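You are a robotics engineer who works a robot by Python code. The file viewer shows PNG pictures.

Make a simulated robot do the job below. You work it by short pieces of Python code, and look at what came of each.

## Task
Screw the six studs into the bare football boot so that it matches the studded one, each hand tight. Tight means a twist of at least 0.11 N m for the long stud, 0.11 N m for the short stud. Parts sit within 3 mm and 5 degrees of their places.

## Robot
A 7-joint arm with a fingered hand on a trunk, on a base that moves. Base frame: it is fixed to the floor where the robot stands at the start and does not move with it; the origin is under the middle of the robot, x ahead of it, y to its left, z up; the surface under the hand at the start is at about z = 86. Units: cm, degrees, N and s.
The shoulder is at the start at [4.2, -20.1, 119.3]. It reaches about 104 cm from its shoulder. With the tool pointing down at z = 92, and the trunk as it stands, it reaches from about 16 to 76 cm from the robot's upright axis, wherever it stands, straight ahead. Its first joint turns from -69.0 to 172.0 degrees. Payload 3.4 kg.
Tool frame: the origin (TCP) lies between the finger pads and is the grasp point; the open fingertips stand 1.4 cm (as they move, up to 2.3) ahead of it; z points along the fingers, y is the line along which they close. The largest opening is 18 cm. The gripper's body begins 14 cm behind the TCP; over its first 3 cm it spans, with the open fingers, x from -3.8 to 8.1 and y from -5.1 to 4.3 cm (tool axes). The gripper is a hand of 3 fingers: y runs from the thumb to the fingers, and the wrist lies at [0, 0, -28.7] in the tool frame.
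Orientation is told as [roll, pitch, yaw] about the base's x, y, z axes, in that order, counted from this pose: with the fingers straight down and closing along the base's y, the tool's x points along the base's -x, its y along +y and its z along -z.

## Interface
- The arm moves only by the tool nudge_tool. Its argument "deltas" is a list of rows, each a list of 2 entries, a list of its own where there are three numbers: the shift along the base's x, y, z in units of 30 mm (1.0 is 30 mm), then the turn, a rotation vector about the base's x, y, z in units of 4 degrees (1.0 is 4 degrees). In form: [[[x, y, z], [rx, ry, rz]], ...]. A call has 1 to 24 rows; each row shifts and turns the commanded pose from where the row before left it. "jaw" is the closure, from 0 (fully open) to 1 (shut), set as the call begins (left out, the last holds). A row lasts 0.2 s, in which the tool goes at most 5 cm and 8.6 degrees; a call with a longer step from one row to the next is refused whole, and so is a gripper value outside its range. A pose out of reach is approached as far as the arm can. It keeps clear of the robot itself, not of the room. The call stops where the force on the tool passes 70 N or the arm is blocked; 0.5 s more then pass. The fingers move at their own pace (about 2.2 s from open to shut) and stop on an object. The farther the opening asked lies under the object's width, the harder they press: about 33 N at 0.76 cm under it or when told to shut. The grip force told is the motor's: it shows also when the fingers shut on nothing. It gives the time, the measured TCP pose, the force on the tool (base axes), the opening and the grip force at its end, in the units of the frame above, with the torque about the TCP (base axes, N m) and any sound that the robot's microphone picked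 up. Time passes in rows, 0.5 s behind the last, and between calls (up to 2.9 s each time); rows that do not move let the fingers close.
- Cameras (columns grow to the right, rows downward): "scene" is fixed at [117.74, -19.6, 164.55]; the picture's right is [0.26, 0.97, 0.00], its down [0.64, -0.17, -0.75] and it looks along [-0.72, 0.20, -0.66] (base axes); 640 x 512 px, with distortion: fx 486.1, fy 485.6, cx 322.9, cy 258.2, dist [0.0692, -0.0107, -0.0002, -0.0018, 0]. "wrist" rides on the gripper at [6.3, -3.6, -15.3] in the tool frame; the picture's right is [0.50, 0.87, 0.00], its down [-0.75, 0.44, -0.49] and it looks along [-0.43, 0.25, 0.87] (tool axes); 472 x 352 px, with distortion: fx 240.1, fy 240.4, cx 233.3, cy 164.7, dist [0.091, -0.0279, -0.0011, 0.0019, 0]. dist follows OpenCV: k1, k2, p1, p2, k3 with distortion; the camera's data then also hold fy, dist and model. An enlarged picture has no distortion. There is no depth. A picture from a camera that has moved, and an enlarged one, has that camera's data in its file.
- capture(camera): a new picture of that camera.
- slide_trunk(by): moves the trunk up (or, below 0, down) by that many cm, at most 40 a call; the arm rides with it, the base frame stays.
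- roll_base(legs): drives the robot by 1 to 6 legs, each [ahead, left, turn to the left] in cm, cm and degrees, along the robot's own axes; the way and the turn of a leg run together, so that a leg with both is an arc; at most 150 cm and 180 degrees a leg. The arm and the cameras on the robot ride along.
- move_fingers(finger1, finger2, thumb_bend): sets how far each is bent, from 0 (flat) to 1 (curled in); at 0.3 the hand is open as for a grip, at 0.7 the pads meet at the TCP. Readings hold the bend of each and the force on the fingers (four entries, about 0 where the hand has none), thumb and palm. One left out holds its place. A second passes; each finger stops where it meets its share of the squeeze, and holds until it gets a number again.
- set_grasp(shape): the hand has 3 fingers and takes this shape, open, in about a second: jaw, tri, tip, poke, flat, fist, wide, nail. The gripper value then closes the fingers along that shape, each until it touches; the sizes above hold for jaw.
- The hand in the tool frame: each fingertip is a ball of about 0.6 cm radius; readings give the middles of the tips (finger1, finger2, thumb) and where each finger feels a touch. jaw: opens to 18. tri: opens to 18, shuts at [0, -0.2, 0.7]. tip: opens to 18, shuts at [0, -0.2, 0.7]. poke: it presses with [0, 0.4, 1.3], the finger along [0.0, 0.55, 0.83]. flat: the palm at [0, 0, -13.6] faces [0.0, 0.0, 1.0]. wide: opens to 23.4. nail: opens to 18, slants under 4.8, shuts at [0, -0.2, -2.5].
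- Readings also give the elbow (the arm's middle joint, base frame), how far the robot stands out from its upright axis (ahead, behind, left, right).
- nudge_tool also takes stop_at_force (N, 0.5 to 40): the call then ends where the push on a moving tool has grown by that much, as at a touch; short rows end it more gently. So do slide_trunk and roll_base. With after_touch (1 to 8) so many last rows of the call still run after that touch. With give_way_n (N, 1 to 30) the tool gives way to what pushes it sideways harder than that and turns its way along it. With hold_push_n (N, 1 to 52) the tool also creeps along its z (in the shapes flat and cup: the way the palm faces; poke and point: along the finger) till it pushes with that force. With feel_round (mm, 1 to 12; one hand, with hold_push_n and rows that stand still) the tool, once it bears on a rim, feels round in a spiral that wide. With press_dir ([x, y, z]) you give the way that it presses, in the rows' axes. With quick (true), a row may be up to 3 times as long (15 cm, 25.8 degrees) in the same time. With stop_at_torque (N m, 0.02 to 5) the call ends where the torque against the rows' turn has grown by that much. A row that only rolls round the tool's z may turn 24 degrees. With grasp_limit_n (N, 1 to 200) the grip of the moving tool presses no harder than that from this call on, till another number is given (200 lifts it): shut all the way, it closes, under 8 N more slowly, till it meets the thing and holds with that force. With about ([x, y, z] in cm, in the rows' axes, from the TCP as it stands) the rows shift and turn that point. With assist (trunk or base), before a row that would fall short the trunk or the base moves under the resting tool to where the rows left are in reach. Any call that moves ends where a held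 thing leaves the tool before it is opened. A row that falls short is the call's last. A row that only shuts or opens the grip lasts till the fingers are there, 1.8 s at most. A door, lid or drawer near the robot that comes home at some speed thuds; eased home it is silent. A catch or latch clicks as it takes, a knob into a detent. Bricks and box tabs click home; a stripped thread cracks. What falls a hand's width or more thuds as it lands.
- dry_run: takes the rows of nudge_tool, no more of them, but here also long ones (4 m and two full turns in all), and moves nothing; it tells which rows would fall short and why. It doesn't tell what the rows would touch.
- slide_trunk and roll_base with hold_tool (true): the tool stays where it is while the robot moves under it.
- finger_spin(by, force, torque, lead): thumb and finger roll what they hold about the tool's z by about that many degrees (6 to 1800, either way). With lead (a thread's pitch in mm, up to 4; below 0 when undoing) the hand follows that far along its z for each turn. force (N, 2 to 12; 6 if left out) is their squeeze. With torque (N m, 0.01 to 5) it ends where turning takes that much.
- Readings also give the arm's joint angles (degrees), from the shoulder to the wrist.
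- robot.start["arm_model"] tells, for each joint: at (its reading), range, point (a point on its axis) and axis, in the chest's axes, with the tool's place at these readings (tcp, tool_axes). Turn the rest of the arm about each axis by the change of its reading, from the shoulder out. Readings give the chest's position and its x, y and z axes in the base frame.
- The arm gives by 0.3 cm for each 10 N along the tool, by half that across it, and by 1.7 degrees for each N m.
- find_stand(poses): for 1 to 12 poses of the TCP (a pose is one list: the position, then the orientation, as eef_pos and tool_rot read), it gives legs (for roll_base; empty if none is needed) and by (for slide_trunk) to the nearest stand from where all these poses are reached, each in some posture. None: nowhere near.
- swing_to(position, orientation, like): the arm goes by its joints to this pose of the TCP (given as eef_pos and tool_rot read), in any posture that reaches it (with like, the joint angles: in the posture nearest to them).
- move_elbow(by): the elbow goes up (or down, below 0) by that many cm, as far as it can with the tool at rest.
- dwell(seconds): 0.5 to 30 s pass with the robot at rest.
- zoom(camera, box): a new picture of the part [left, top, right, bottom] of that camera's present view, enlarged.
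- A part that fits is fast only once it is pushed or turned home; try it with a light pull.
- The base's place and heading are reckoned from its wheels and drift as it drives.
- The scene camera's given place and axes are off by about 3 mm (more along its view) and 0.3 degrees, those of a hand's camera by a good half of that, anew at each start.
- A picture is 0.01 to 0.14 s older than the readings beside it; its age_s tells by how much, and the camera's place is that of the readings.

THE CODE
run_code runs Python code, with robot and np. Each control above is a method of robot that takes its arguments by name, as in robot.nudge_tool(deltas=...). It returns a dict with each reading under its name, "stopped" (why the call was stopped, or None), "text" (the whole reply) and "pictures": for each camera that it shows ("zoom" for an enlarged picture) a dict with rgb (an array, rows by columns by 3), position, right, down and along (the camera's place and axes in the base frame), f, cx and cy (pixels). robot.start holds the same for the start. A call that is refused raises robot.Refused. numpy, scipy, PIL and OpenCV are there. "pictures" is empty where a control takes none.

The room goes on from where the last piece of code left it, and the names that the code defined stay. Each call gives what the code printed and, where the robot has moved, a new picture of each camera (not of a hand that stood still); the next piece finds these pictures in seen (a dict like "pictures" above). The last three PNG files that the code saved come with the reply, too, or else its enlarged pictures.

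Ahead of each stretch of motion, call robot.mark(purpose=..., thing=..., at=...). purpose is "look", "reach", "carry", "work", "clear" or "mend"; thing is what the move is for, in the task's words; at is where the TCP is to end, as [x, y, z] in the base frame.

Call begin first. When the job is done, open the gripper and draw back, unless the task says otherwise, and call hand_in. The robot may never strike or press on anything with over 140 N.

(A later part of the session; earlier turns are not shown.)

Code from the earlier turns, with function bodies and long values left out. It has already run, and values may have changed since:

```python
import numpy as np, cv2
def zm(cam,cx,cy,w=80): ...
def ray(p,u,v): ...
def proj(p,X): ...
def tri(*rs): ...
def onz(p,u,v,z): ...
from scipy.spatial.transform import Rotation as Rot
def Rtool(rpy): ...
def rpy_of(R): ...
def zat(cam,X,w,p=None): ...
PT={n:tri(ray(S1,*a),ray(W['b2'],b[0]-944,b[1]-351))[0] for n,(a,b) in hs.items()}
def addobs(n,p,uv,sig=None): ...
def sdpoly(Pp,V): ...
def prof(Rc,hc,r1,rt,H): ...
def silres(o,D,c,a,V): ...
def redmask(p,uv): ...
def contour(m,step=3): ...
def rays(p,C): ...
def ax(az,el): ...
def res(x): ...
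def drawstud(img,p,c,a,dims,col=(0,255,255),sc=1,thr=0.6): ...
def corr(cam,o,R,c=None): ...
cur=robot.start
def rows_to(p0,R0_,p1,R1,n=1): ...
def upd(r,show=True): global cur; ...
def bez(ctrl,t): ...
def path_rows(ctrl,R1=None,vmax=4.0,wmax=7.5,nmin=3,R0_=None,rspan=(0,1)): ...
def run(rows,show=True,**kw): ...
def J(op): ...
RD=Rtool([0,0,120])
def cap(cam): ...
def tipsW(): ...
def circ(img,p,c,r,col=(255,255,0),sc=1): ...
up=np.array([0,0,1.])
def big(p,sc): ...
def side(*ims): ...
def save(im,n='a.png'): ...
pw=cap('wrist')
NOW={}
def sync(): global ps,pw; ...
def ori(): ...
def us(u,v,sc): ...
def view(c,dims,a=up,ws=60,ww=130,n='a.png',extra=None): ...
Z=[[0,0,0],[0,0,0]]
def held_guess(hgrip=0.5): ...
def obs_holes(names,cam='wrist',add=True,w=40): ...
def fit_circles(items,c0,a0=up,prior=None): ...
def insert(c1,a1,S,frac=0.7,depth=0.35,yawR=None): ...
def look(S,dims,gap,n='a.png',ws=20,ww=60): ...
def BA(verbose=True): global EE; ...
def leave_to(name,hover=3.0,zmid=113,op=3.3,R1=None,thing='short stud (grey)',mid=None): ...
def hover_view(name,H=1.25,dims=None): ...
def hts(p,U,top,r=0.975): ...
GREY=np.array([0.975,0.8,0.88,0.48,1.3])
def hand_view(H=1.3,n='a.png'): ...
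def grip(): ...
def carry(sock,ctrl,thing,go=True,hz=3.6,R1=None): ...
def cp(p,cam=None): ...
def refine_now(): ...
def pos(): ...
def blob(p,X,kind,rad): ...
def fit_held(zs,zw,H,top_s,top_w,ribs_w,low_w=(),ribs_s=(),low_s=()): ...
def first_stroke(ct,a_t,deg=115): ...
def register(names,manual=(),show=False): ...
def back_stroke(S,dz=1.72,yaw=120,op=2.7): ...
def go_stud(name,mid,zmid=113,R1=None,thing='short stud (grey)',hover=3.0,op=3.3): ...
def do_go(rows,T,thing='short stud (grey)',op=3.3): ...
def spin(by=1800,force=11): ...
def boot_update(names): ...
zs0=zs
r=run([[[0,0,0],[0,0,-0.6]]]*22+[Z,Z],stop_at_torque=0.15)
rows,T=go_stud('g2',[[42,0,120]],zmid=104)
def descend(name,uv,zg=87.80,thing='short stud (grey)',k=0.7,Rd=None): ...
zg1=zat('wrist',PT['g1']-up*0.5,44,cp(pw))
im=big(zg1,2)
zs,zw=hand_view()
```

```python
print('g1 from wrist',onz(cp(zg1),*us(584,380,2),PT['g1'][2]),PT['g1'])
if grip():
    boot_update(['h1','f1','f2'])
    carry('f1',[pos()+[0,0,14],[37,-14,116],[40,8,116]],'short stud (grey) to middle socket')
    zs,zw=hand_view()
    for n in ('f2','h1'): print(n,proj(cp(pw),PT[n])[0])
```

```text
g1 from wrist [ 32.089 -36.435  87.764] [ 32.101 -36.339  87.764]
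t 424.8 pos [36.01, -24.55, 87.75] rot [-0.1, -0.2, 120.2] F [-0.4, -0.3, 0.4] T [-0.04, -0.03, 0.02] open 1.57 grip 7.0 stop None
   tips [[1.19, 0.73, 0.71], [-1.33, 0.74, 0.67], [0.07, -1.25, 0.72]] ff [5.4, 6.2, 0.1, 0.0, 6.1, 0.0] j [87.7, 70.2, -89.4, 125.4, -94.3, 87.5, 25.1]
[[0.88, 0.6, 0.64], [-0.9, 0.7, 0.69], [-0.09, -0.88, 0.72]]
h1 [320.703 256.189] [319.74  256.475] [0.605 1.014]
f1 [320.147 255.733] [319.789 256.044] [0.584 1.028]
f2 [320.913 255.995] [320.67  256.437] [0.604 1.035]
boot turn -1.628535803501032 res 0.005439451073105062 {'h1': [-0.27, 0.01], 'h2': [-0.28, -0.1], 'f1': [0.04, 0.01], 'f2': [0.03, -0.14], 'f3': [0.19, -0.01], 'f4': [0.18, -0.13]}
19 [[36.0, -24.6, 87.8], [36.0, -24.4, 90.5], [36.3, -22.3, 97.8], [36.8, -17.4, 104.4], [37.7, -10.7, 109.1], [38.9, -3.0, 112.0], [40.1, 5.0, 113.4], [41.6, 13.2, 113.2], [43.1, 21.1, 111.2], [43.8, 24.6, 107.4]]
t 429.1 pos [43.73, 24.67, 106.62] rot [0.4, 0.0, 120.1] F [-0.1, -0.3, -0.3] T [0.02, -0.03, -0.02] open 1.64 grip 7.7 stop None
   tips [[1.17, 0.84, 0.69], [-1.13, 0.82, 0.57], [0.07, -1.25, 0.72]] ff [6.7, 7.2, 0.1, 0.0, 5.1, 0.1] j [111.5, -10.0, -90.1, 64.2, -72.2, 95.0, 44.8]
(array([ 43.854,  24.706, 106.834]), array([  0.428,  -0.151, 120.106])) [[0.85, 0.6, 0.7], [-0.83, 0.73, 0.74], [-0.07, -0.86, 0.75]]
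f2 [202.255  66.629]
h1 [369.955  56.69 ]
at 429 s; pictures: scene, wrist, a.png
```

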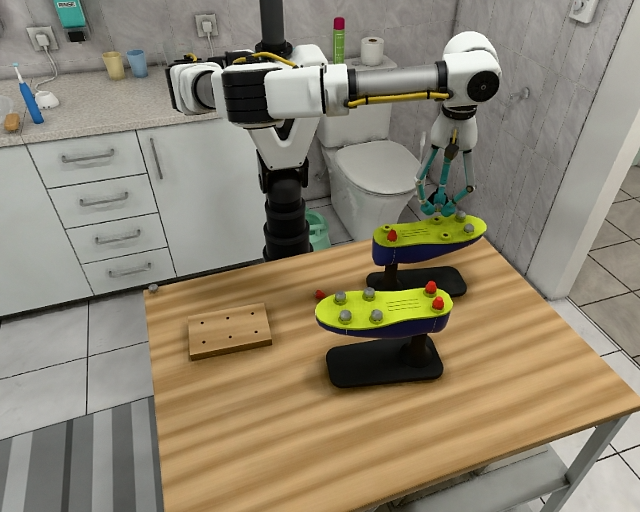

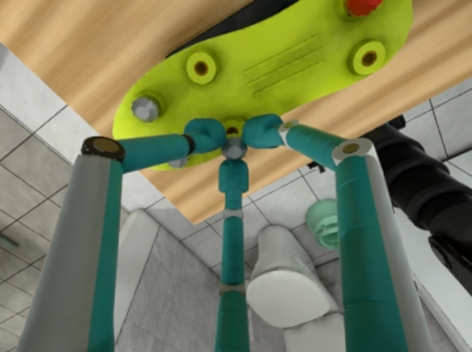

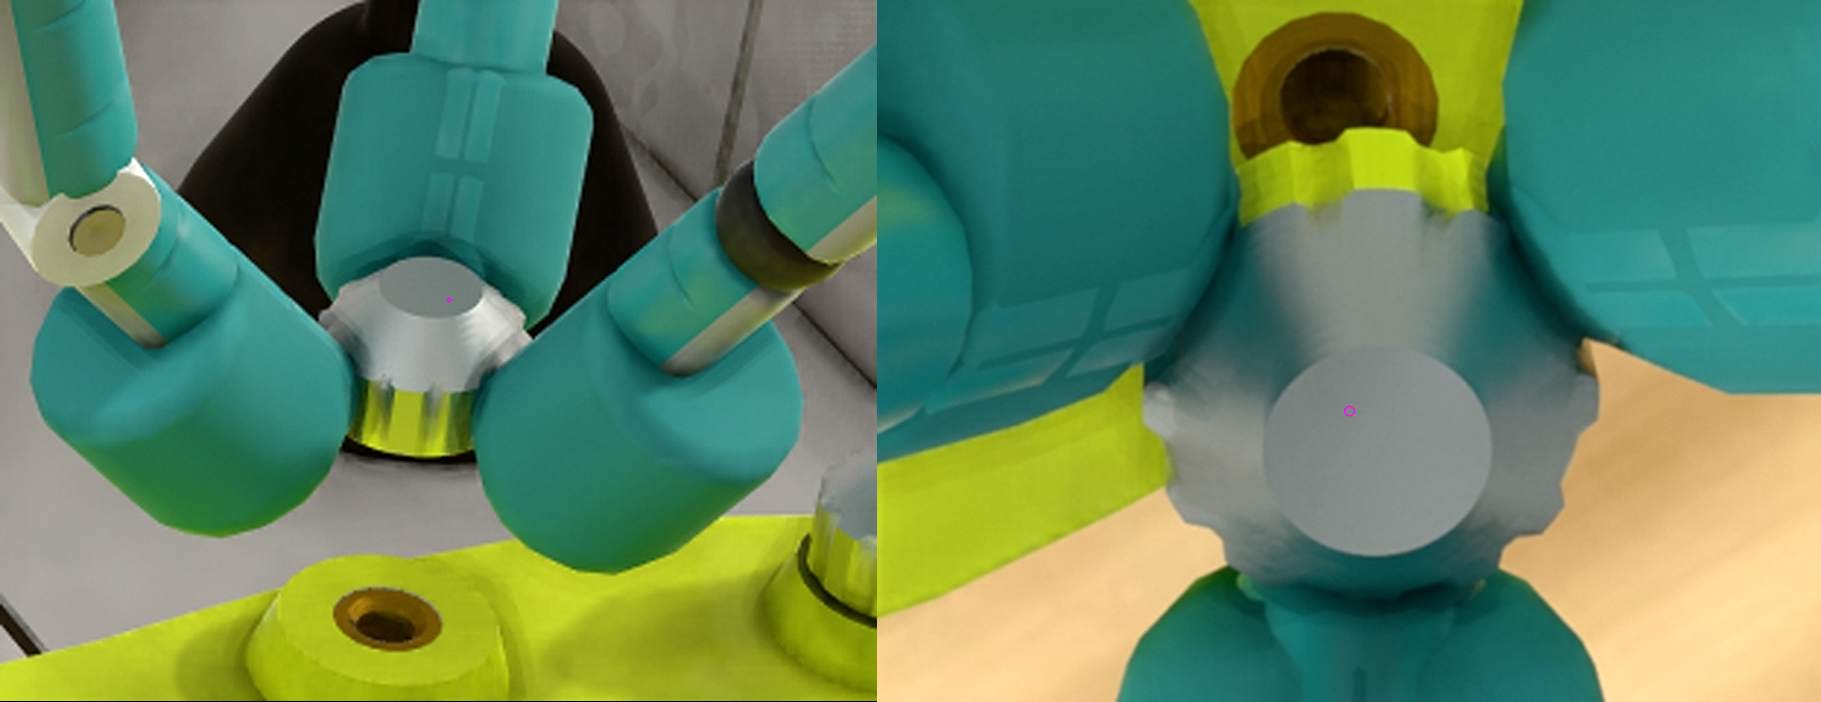

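```python
register(['f2','h1'],manual=[('f1',zw,np.array(us(1335.5-877,106,2)))])
c1,a1=fit_held(zs,zw,1.3,(430,287),(1378,451),[(1355,188),(1415,191),(1292,203),(1465,208),(1145,395),(1145,422),(1168,487),(1186,522),(1228,563),(1545,532),(1562,503),(1597,420),(1595,378)],[(1350,128),(1403,130),(1290,141),(1465,149)],[(398,390),(420,392),(447,392),(470,391)],[(390,452),(415,456),(445,457)])
if np.degrees(np.arccos(a1[2]))<8:
    a_t=ori().T@a1
    ct=insert(c1,a1,PT['f1'],frac=0.85)
    register(['f2','h1'])
    print('tip rel',pos()+ori()@ct-PT['f1'])
    zs,zw=look(PT['f1'],GREY,0.35,n='b.png')
```

```text
f2 [223.293 193.334] [235.52  174.364] [1.016 1.108]
h1 [228.549 193.622] [237.089 174.702] [0.925 1.218]
reg res [ 0.5 -0.4 -0.3 -0.2 -0.2  0.6 -0.1 -0.2 -0.   0.6 -1.4 -1.1]
refined [ 43.907  24.59  106.743] [  0.421  -0.14  120.106] e [-0.006 -0.011 -0.   ] [ 0.05  -0.115 -0.089]
c [ 43.754  24.606 105.612] a [ 0.008 -0.055  0.998] tilt 3.174280802393312 res 0.007414219151748919 in tool [-0.088  0.116  1.132]
t 432.3 pos [43.87, 24.77, 104.48] rot [1.3, 2.4, 119.7] F [0.6, 0.1, -1.2] T [0.01, -0.01, 0.0] open 1.7 grip 6.9 stop stopped in row 14: the force on the tool changed by as much as was asked; the commanded pose now lies on the row's line, as far along as the tool got
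   tips [[1.17, 0.84, 0.69], [-1.39, 0.8, 0.67], [0.07, -1.25, 0.72]] ff [7.2, 6.8, 0.0, 0.0, 5.0, 0.0] j [110.6, -11.9, -92.1, 63.0, -73.2, 95.3, 45.2]
tip rel socket [-0.055  0.054 -0.168] rot [  1.249   2.38  119.731] [[0.83, 0.51, 0.62], [-0.98, 0.76, 0.71], [-0.04, -0.7, 0.68]]
f2 [222.431 182.703] [235.553 173.853] [1.019 1.099]
h1 [227.335 184.014] [238.028 175.466] [0.906 1.216]
reg res [ 0.1 -0.1 -0.1  0.  -0.2 -0.  -0.  -0.  -1.1 -0.5]
refined [ 43.993  24.702 104.592] [  1.253   2.391 119.73 ] e [-0.012 -0.002 -0.001] [-0.002 -0.087 -0.042]
tip rel [ 0.007 -0.025 -0.133]
at 432 s; pictures: scene, wrist, a.png, b.png
```

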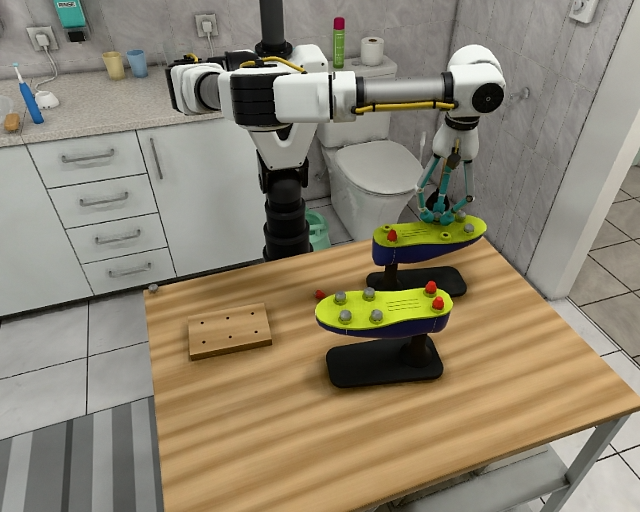

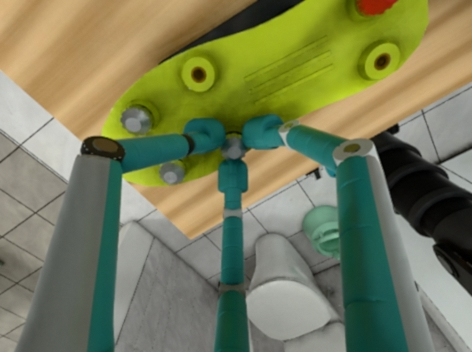

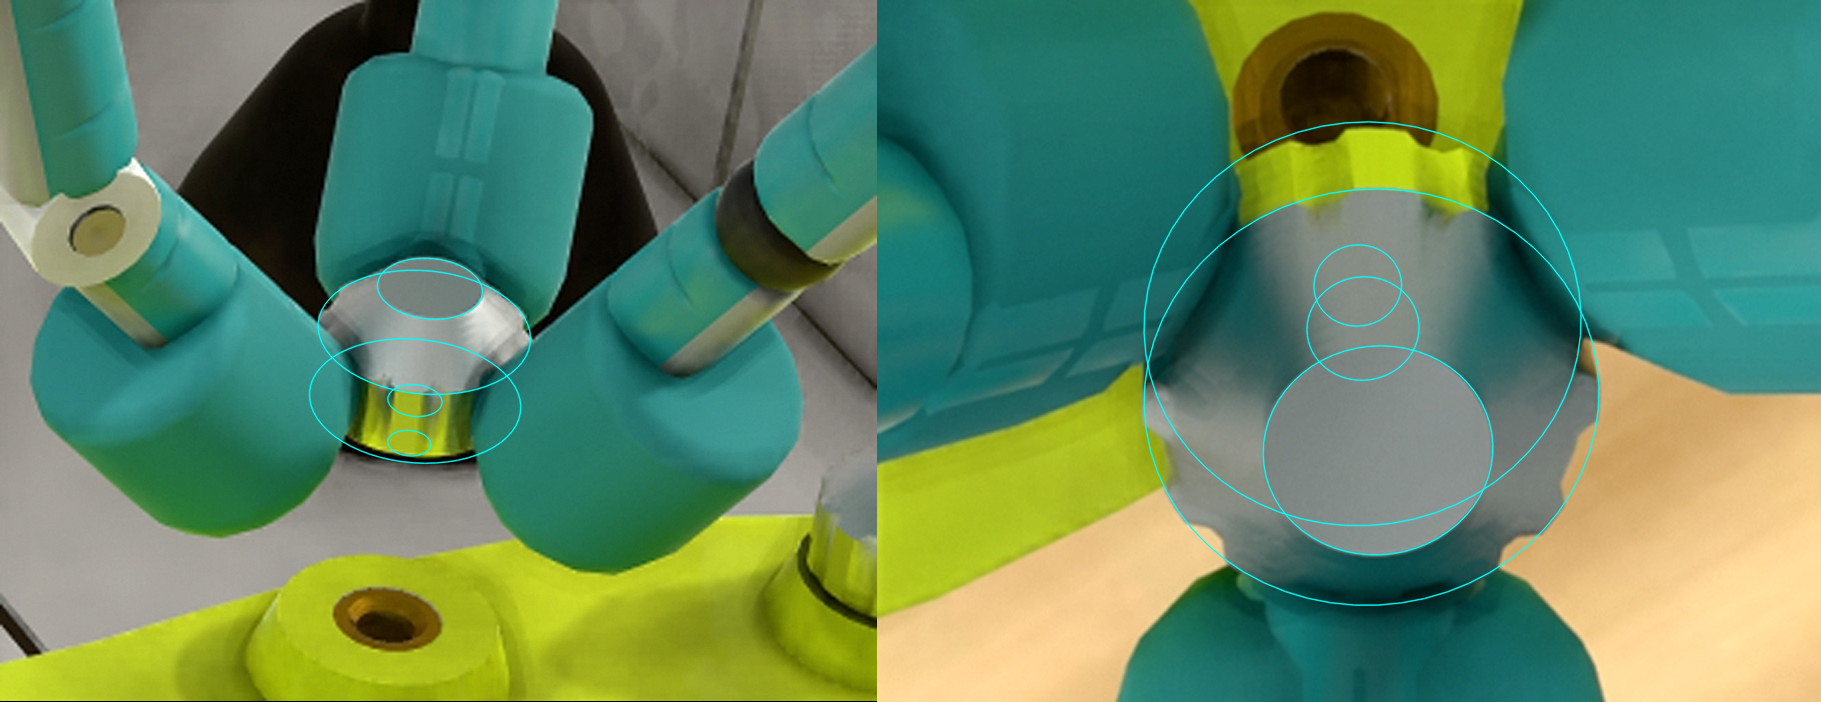

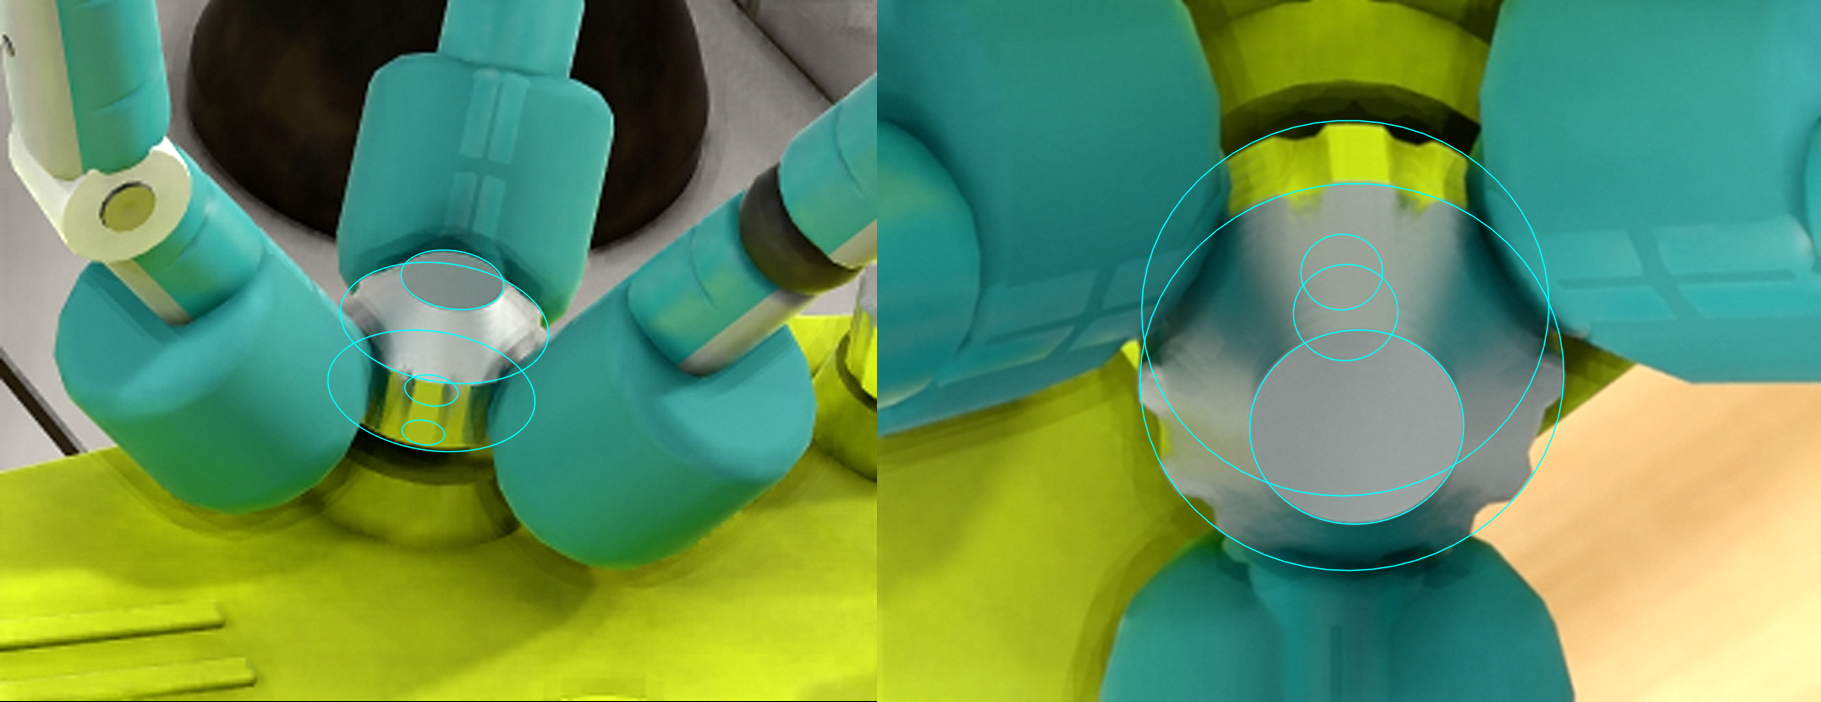

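```python
def first_stroke(ct,a_t,deg=115,push=0.05):
    ab=ori()@(ct+a_t*1.0)
    n=int(np.ceil(deg/8.0))+1; w=np.ones(n); w[0]=w[-1]=0.5; w=w/w.sum()*deg
    rows=[[[0,0,float((-0.08*x/360-(push if i==0 else 0))/3)],[0,0,float(-x/4)]] for i,x in enumerate(w)]
    return run(rows,about=list(map(float,ab)),stop_at_torque=0.16)
def roll_rows(deg,step=23.5,lead=0.0):
    """deg>0: clockwise from above"""
    n=int(np.ceil(abs(deg)/step))+1; w=np.ones(n); w[0]=w[-1]=0.5; w=w/w.sum()*deg
    return [[[0,0,float(-lead*x/360/3)],[0,0,float(-x/4)]] for x in w]
def wind_back(S,dz,j7=-140,op=2.7):
    yaw=rpy_of(ori())[2]; total=cur['joint angles'][6]-j7
    rows,pts=path_rows([S+[0,0,dz]],Rtool([0,0,yaw+12]),wmax=8.4,nmin=2)
    run([Z]+rows+roll_rows(-(total-12)),jaw=J(op)); print(sync())
robot.mark(purpose='work',thing='screw in the short stud (grey)',at=list(map(float,PT['f1']+[0,0,1.35])))
r=first_stroke(ct,a_t,115); print(cur.get('touch')); print(sync())
for n in ('f2','h1'): print(n,proj(cp(pw),PT[n])[0])
try: register(['f2'],show=True)
except Exception as e: print('noreg',e)
zs,zw=look(PT['f1'],GREY,0.33)
```

```text
t 436.0 pos [43.75, 24.55, 104.51] rot [1.4, 2.5, 4.7] F [0.2, -1.1, 1.1] T [-0.01, -0.01, 0.01] open 1.63 grip 7.1 stop None
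   tips [[1.23, 0.75, 0.76], [-1.16, 0.83, 0.65], [-0.05, -1.28, 0.7]] ff [6.4, 6.4, 0.0, 0.0, 5.6, 0.0] j [114.9, -9.0, -99.6, 65.8, -62.5, 87.1, 157.6]
[[0.9, 0.54, 0.73], [-0.87, 0.57, 0.74], [-0.01, -0.9, 0.7]]
(array([ 43.899,  24.511, 104.56 ]), array([1.367, 2.415, 4.699]))
f2 [193.081 189.297]
h1 [85.138 45.781]
f2 [216.543 180.066] [235.247 175.323] [0.842 1.034]
reg res [ 0.2 -0.   0.2  0.3  0.2 -1.2  1.2 -0.3]
refined [ 43.801  24.614 104.534] [1.381 2.432 4.712] e [0.013 0.018 0.013] [-0.093  0.099 -0.025]
at 436 s; pictures: scene, wrist, b.png, a.png
```

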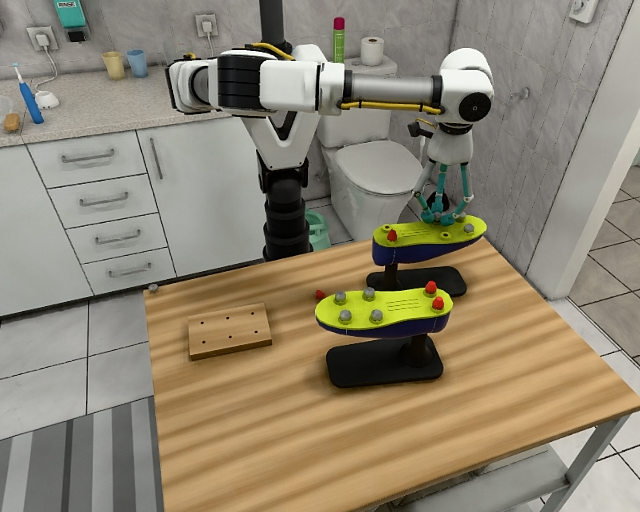

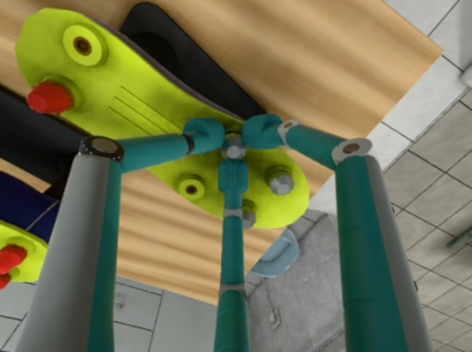

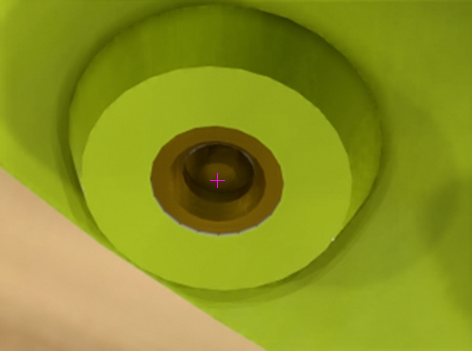

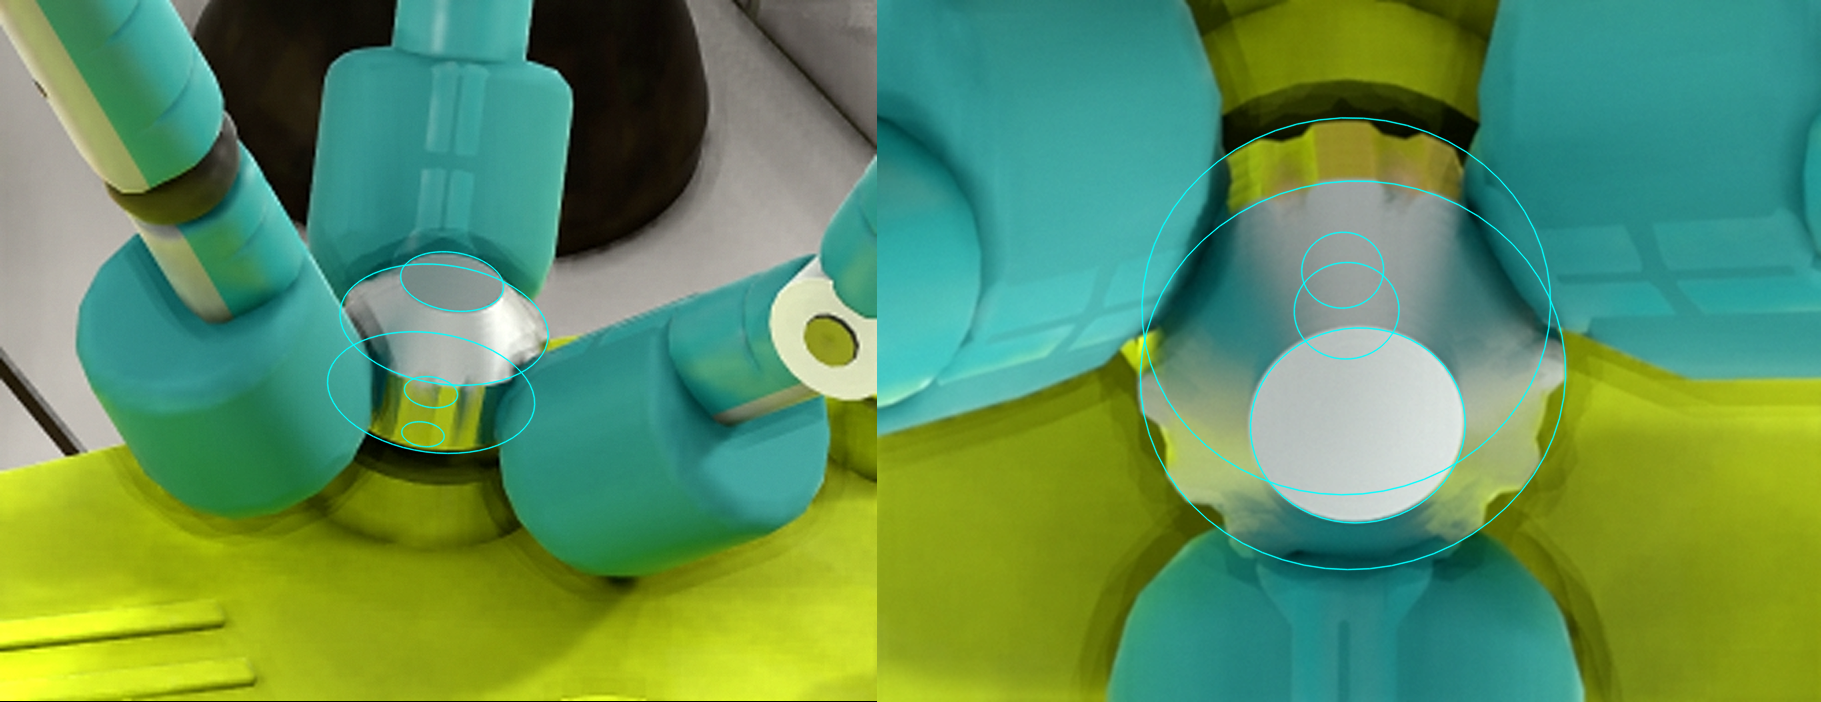

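```python
def stroke(deg=295,grip=7,step=23.5,tq=0.13):
    run([Z],jaw=1.0,grasp_limit_n=grip); print('   touch',cur.get('touch'))
    r=run(roll_rows(deg,step,0.08),stop_at_torque=tq); print('   touch',cur.get('touch')); return r
wind_back(PT['f1'],1.66)
for n in ('f2','h1'): print(n,proj(cp(pw),PT[n])[0])
print(pos()-PT['f1'])
zs,zw=look(PT['f1'],GREY,0.33,n='b.png')
```

```text
t 441.1 pos [43.79, 24.66, 104.71] rot [0.1, 0.1, -57.5] F [-0.1, 0.1, 0.1] T [0.02, 0.0, -0.03] open 2.81 grip 0.0 stop None
   tips [[1.69, 1.07, 0.74], [-1.75, 1.01, 0.68], [0.04, -1.89, 0.67]] ff [0.0, 0.1, 0.0, 0.1, 0.0, 0.0] j [104.1, -10.1, -82.4, 65.6, -82.6, 99.4, -135.4]
(array([ 43.876,  24.643, 104.887]), array([ -0.03 ,   0.192, -57.526]))
f2 [256.864 192.464]
h1 [118.941 192.73 ]
[-0.012 -0.046  1.705]
at 441 s; pictures: scene, wrist, b.png
```

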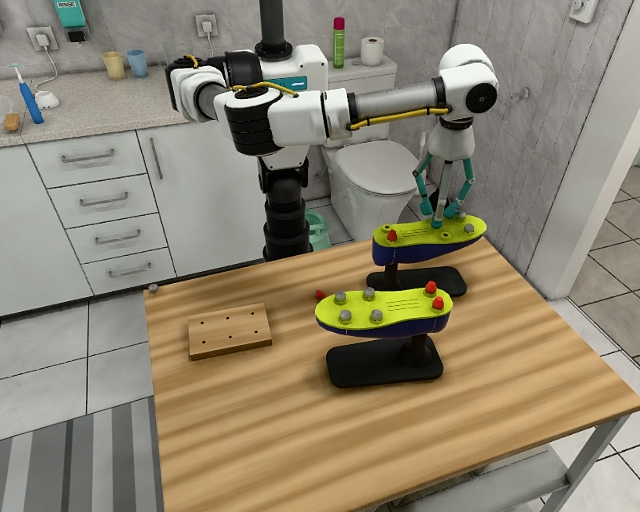

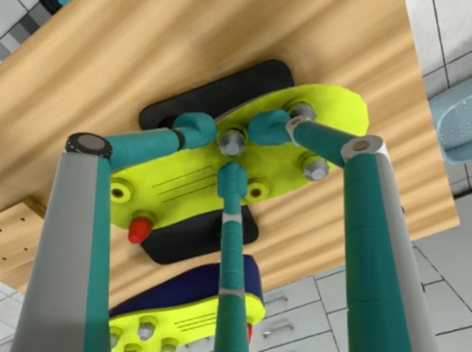

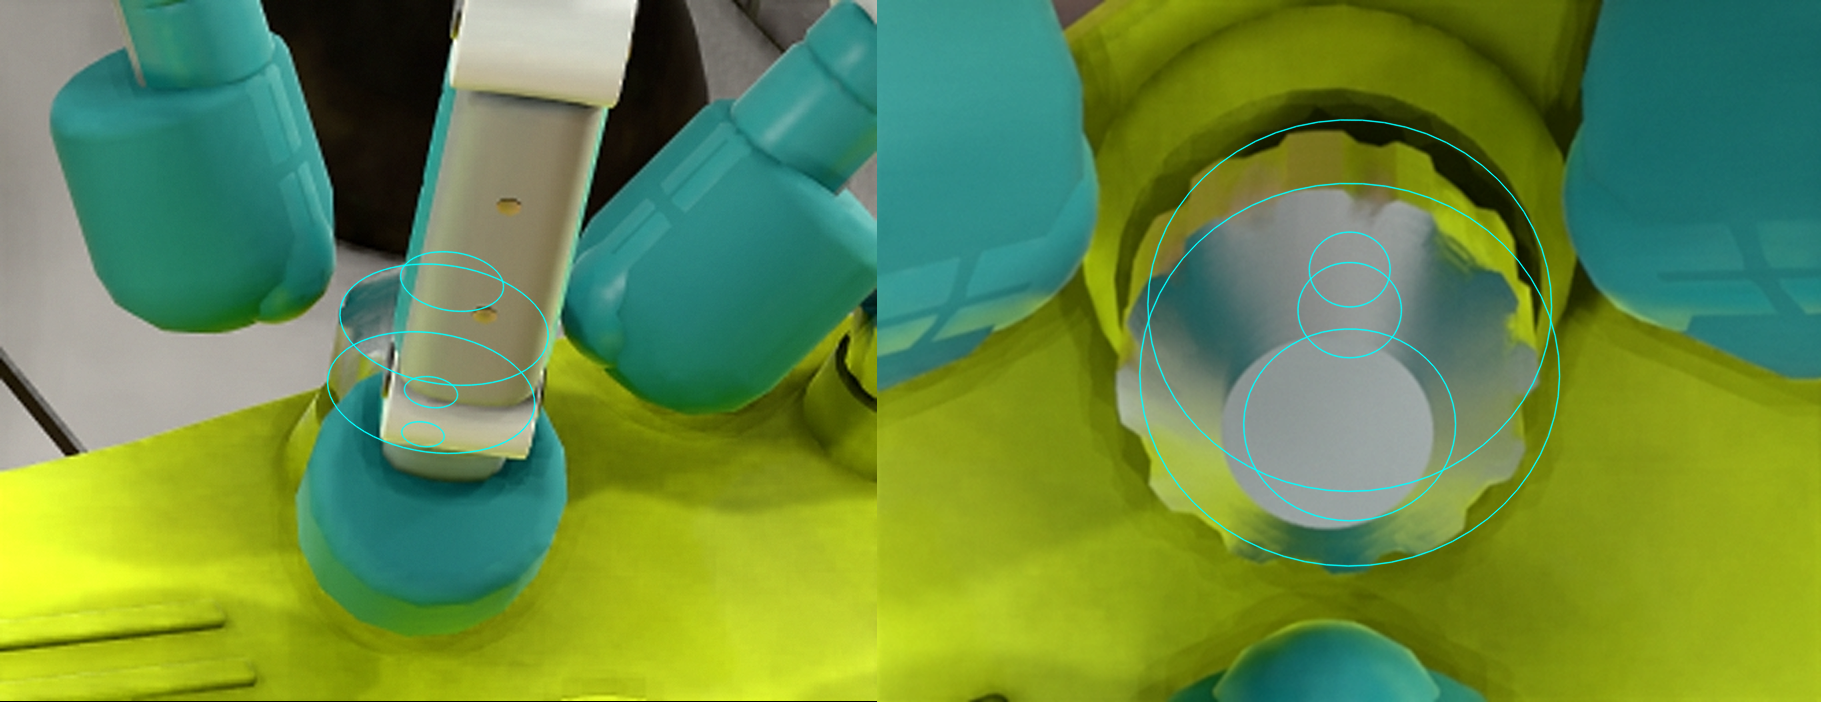

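```python
r=stroke(290); print(sync()); print(r['text'][-150:])
zs,zw=look(PT['f1'],GREY,0.27)
```

```text
t 442.2 pos [43.68, 24.69, 104.55] rot [0.0, 0.1, -57.5] F [-0.1, 0.4, -0.6] T [-0.03, 0.03, -0.01] open 1.79 grip 7.2 stop None
   tips [[1.24, 0.63, 0.68], [-1.19, 0.72, 0.8], [0.03, -1.4, 0.68]] ff [5.4, 5.6, 0.1, 0.0, 6.0, 0.0] j [104.1, -10.2, -82.5, 65.6, -82.6, 99.4, -135.4]
   touch [[0.76, 0.59, 0.57], [-0.86, 0.47, 0.73], [0.01, -1.01, 0.68]]
t 445.5 pos [43.66, 24.71, 104.5] rot [-0.1, 0.3, 12.3] F [-0.1, -0.6, 0.4] T [-0.02, 0.0, 0.04] open 1.84 grip 7.1 stop None
   tips [[1.09, 0.74, 0.53], [-1.08, 0.7, 0.57], [0.03, -1.4, 0.68]] ff [6.3, 6.4, 0.1, 0.0, 5.3, 0.1] j [115.8, -10.0, -99.0, 66.1, -64.4, 88.0, 151.4]
   touch [[0.78, 0.54, 0.55], [-0.77, 0.56, 0.58], [0.01, -0.98, 0.62]]
(array([ 43.881,  24.68 , 104.681]), array([-0.095,  0.401, 12.351]))
 [54.8, 25.5, 29.8, 27.0]
chest position: [0.89, -0.02, 119.77]
chest axes: [[0.9982, 0.0001, -0.0602], [0.0, 1.0, 0.0006], [0.0602, -0.0006, 0.9982]]
at 446 s; pictures: scene, wrist, a.png
```

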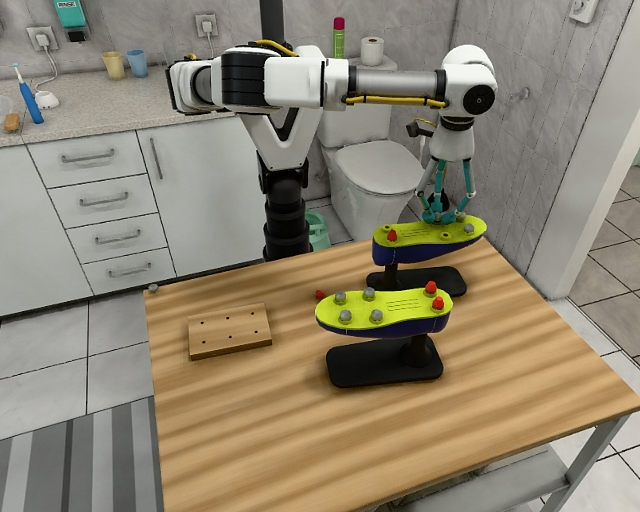

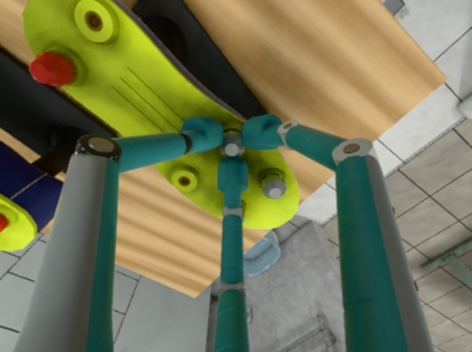

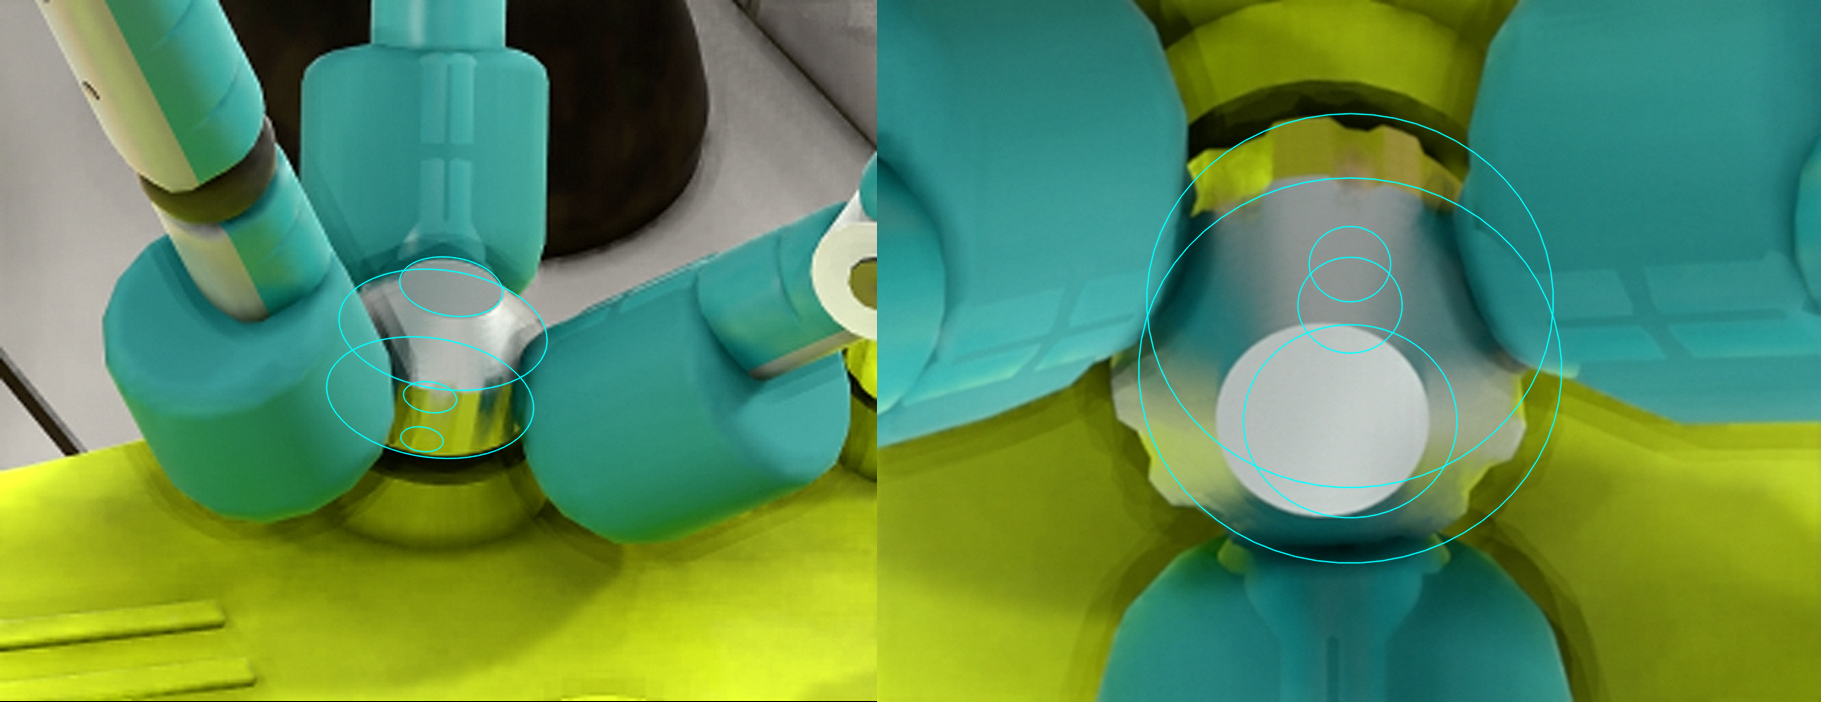

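```python
def back(S,dz,deg=290,op=2.7,gain=0.6):
    d=(S+[0,0,dz]-pos())*gain; d[:2]=np.where(np.abs(d[:2])>0.04,d[:2],0)
    run([Z,[list(map(float,d/3)),[0,0,2.0]]]+roll_rows(-(deg-8)),jaw=J(op),show=False); sync()
    print('back: rel',pos()-S,'rot',cur['tool_rot'],'j7',cur['joint angles'][6],'F',cur['wrist_force'],cur['stopped'])
done=405
for i in range(3):
    back(PT['f1'],1.34+0.35-done/360*0.08,deg=cur['joint angles'][6]+136)
    r=stroke(290); sync(); done+=290
    if r['stopped']: break
print(done)
zs,zw=look(PT['f1'],GREY,0.35-done/360*0.08)
```

```text
back: rel [-0.045  0.095  1.691] rot [0.1, 0.0, -60.3] j7 -132.6 F [0.6, -0.2, 0.1] None
t 450.9 pos [43.73, 24.82, 104.72] rot [0.1, 0.1, -60.4] F [-0.7, -1.0, -0.1] T [-0.02, 0.02, -0.01] open 1.42 grip 5.0 stop None
   tips [[1.12, 0.68, 0.69], [-1.23, 0.69, 0.69], [0.04, -1.43, 0.78]] ff [4.4, 4.8, 0.1, 0.0, 5.9, 0.1] j [104.4, -10.3, -82.3, 65.6, -82.5, 99.5, -132.5]
   touch [[0.79, 0.53, 0.71], [-0.81, 0.39, 0.69], [0.16, -0.95, 0.87]]
t 454.3 pos [43.76, 24.64, 104.81] rot [-0.3, 0.0, 9.7] F [-1.0, 0.3, 0.2] T [0.02, -0.03, 0.04] open 1.44 grip 5.4 stop None
   tips [[1.12, 0.68, 0.69], [-1.23, 0.69, 0.69], [0.03, -1.34, 0.69]] ff [4.8, 4.9, 0.0, 0.0, 5.0, 0.0] j [117.2, -10.0, -99.6, 66.3, -63.4, 87.7, 154.0]
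   touch [[0.84, 0.6, 0.65], [-0.88, 0.44, 0.72], [0.14, -1.02, 0.64]]
back: rel [-0.061 -0.02   1.723] rot [0.3, 0.3, -60.3] j7 -132.2 F [0.3, 1.5, 0.0] None
t 459.8 pos [43.74, 24.63, 104.78] rot [0.2, 0.3, -60.5] F [-0.4, -0.4, 0.2] T [-0.01, 0.0, -0.01] open 1.53 grip 4.8 stop None
   tips [[1.22, 0.69, 0.68], [-1.26, 0.68, 0.8], [-0.06, -1.3, 0.65]] ff [4.3, 5.0, 0.0, 0.0, 4.8, 0.0] j [104.8, -10.1, -82.0, 65.9, -82.3, 99.6, -132.0]
   touch [[0.89, 0.43, 0.68], [-0.81, 0.47, 0.83], [-0.1, -1.04, 0.7]]
t 463.1 pos [43.69, 24.61, 104.54] rot [-0.1, 0.1, 9.7] F [-0.3, -1.0, -0.3] T [-0.03, -0.01, 0.0] open 1.54 grip 6.8 stop None
   tips [[1.17, 0.55, 0.73], [-1.23, 0.7, 0.72], [-0.06, -1.3, 0.65]] ff [5.4, 6.5, 0.0, 0.0, 7.1, 0.0] j [116.1, -9.9, -98.5, 66.3, -64.7, 88.2, 154.4]
   touch [[0.84, 0.42, 0.69], [-0.73, 0.47, 0.76], [0.0, -0.98, 0.69]]
back: rel [0.027 0.074 1.583] rot [-0.1, 0.1, -59.9] j7 -133.2 F [0.4, 1.0, -0.1] None
t 468.8 pos [43.86, 24.62, 104.71] rot [-0.2, 0.0, -59.9] F [-0.6, -0.3, -0.1] T [-0.01, 0.0, 0.04] open 1.43 grip 5.0 stop None
   tips [[1.2, 0.75, 0.84], [-1.09, 0.68, 0.64], [0.0, -1.53, 0.73]] ff [4.9, 4.1, 0.1, 0.1, 5.6, 0.0] j [104.6, -10.4, -81.9, 65.2, -82.5, 100.0, -133.2]
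   touch [[0.79, 0.44, 0.79], [-0.84, 0.4, 0.75], [0.0, -0.99, 0.69]]
t 472.2 pos [43.88, 24.76, 104.53] rot [-0.2, 0.0, 9.9] F [-1.0, -0.6, 0.5] T [-0.01, -0.01, 0.02] open 1.56 grip 4.7 stop None
   tips [[1.15, 0.67, 0.71], [-1.09, 0.68, 0.64], [-0.01, -1.39, 0.62]] ff [6.3, 5.7, 0.1, 0.1, 6.4, 0.1] j [116.9, -10.1, -98.8, 66.1, -64.2, 88.2, 154.1]
   touch [[0.79, 0.48, 0.68], [-0.72, 0.4, 0.73], [0.04, -0.99, 0.62]]
1275
at 472 s; pictures: scene, wrist, a.png
```

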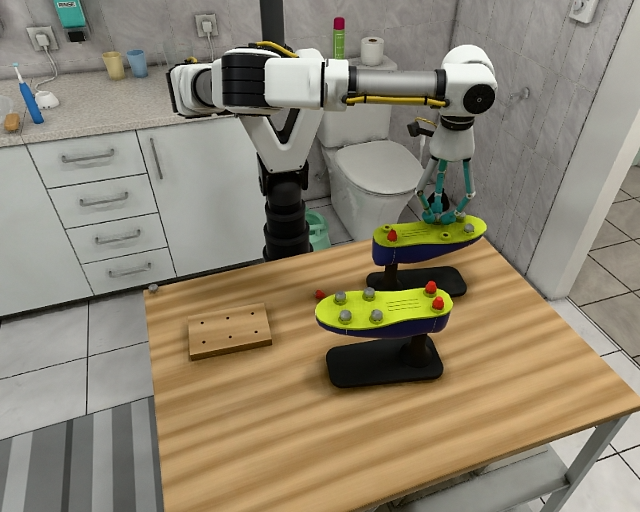

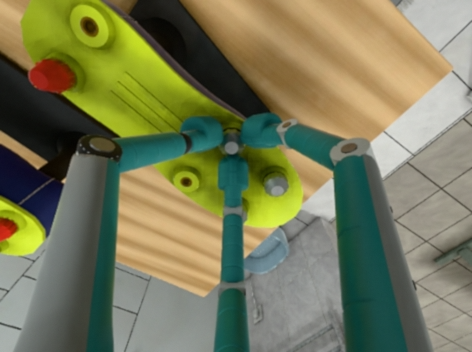

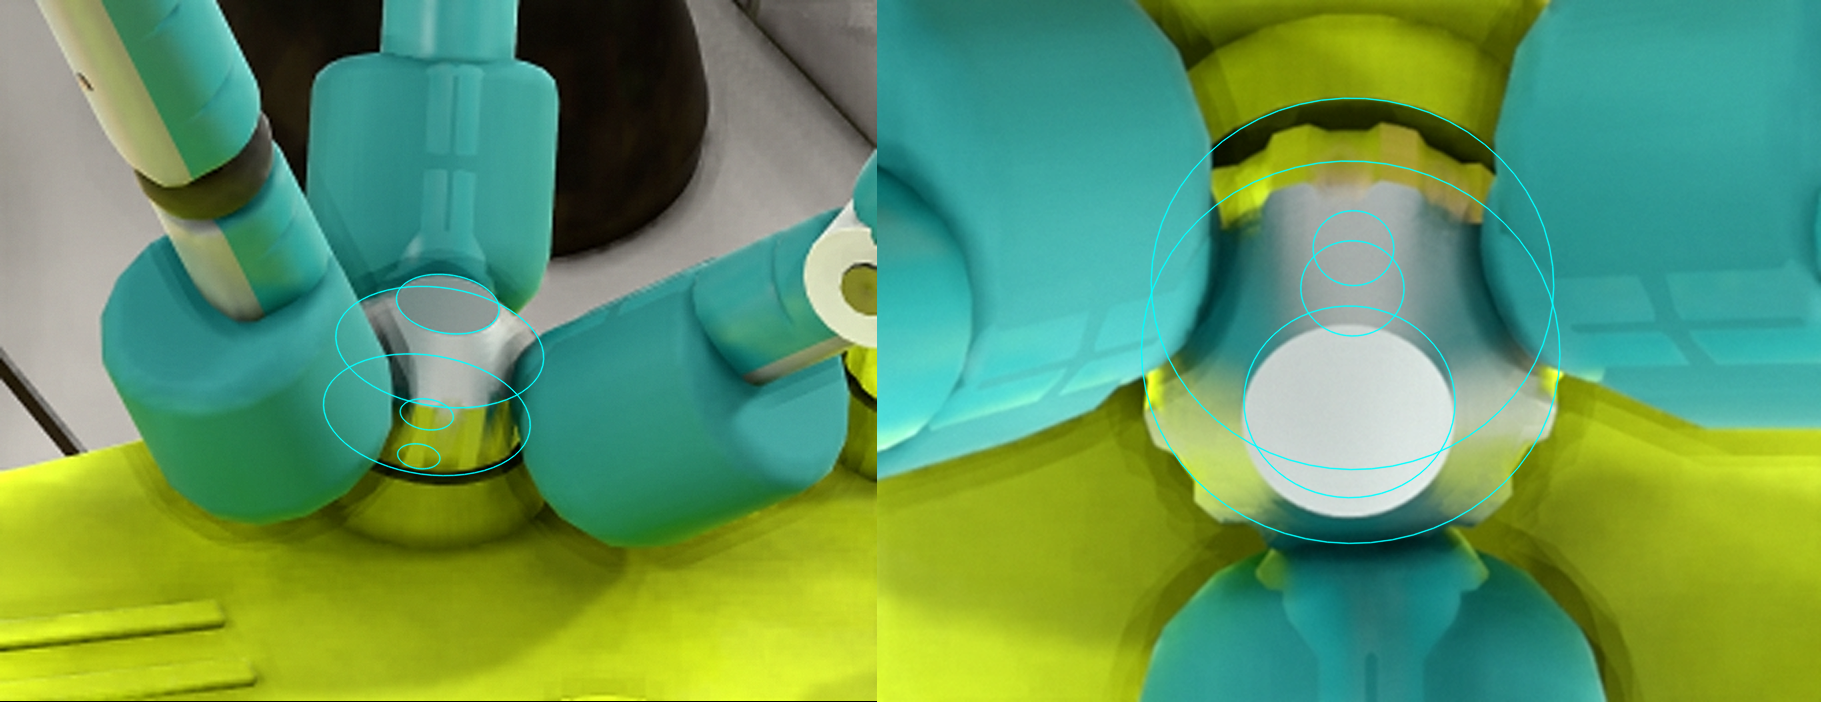

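```python
def final_stroke(deg=285):
    run([Z],jaw=1.0,grasp_limit_n=15); print('   touch',cur.get('touch'))
    n=24; w=np.linspace(16,7.5,n); w[0]=8; w=w/w.sum()*deg
    y0=cur['joint angles'][6]
    r=run([[[0,0,float(-0.08*x/360/3)],[0,0,float(-x/4)]] for x in w],stop_at_torque=0.15); print('   touch',cur.get('touch'),'turned',cur['joint angles'][6]-y0)
    print([l for l in r['text'].split('\n') if any(k in l for k in('sound','heard','crack'))]); sync()
back(PT['f1'],1.33,deg=cur['joint angles'][6]+136,gain=0.9)
final_stroke()
zs,zw=look(PT['f1'],GREY,0.0)
```

```text
back: rel [ 0.008 -0.084  1.441] rot [0.1, 0.4, -59.7] j7 -132.8 F [-0.1, -1.4, 0.1] None
t 477.7 pos [43.64, 24.61, 104.43] rot [0.0, 0.5, -59.9] F [-0.7, -1.1, -0.9] T [0.01, -0.01, -0.04] open 1.62 grip 10.6 stop None
   tips [[1.21, 0.63, 0.75], [-1.19, 0.72, 0.76], [-0.05, -1.33, 0.69]] ff [8.1, 7.1, 0.0, 0.1, 9.0, 0.0] j [104.7, -10.0, -81.7, 66.0, -82.4, 99.9, -132.7]
   touch [[0.98, 0.51, 0.66], [-0.83, 0.52, 0.7], [0.08, -1.0, 0.65]]
t 481.6 pos [43.88, 24.78, 104.31] rot [-0.3, 0.2, 100.6] F [0.0, 1.0, -0.3] T [-0.01, -0.03, 0.21] open 1.72 grip 14.9 stop stopped in row 16: the torque grew by the amount asked; the commanded pose is now the measured one
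   tips [[1.3, 0.55, 0.68], [-0.92, 0.9, 0.63], [0.0, -1.18, 0.62]] ff [15.2, 14.7, 0.1, 0.0, 16.1, 0.0] j [112.6, -9.7, -91.9, 66.4, -71.6, 92.8, 65.6]
   touch [[0.95, 0.3, 0.62], [-0.66, 0.59, 0.53], [0.13, -0.88, 0.55]] turned 198.29999999999998
[]
at 482 s; pictures: scene, wrist, a.png
```

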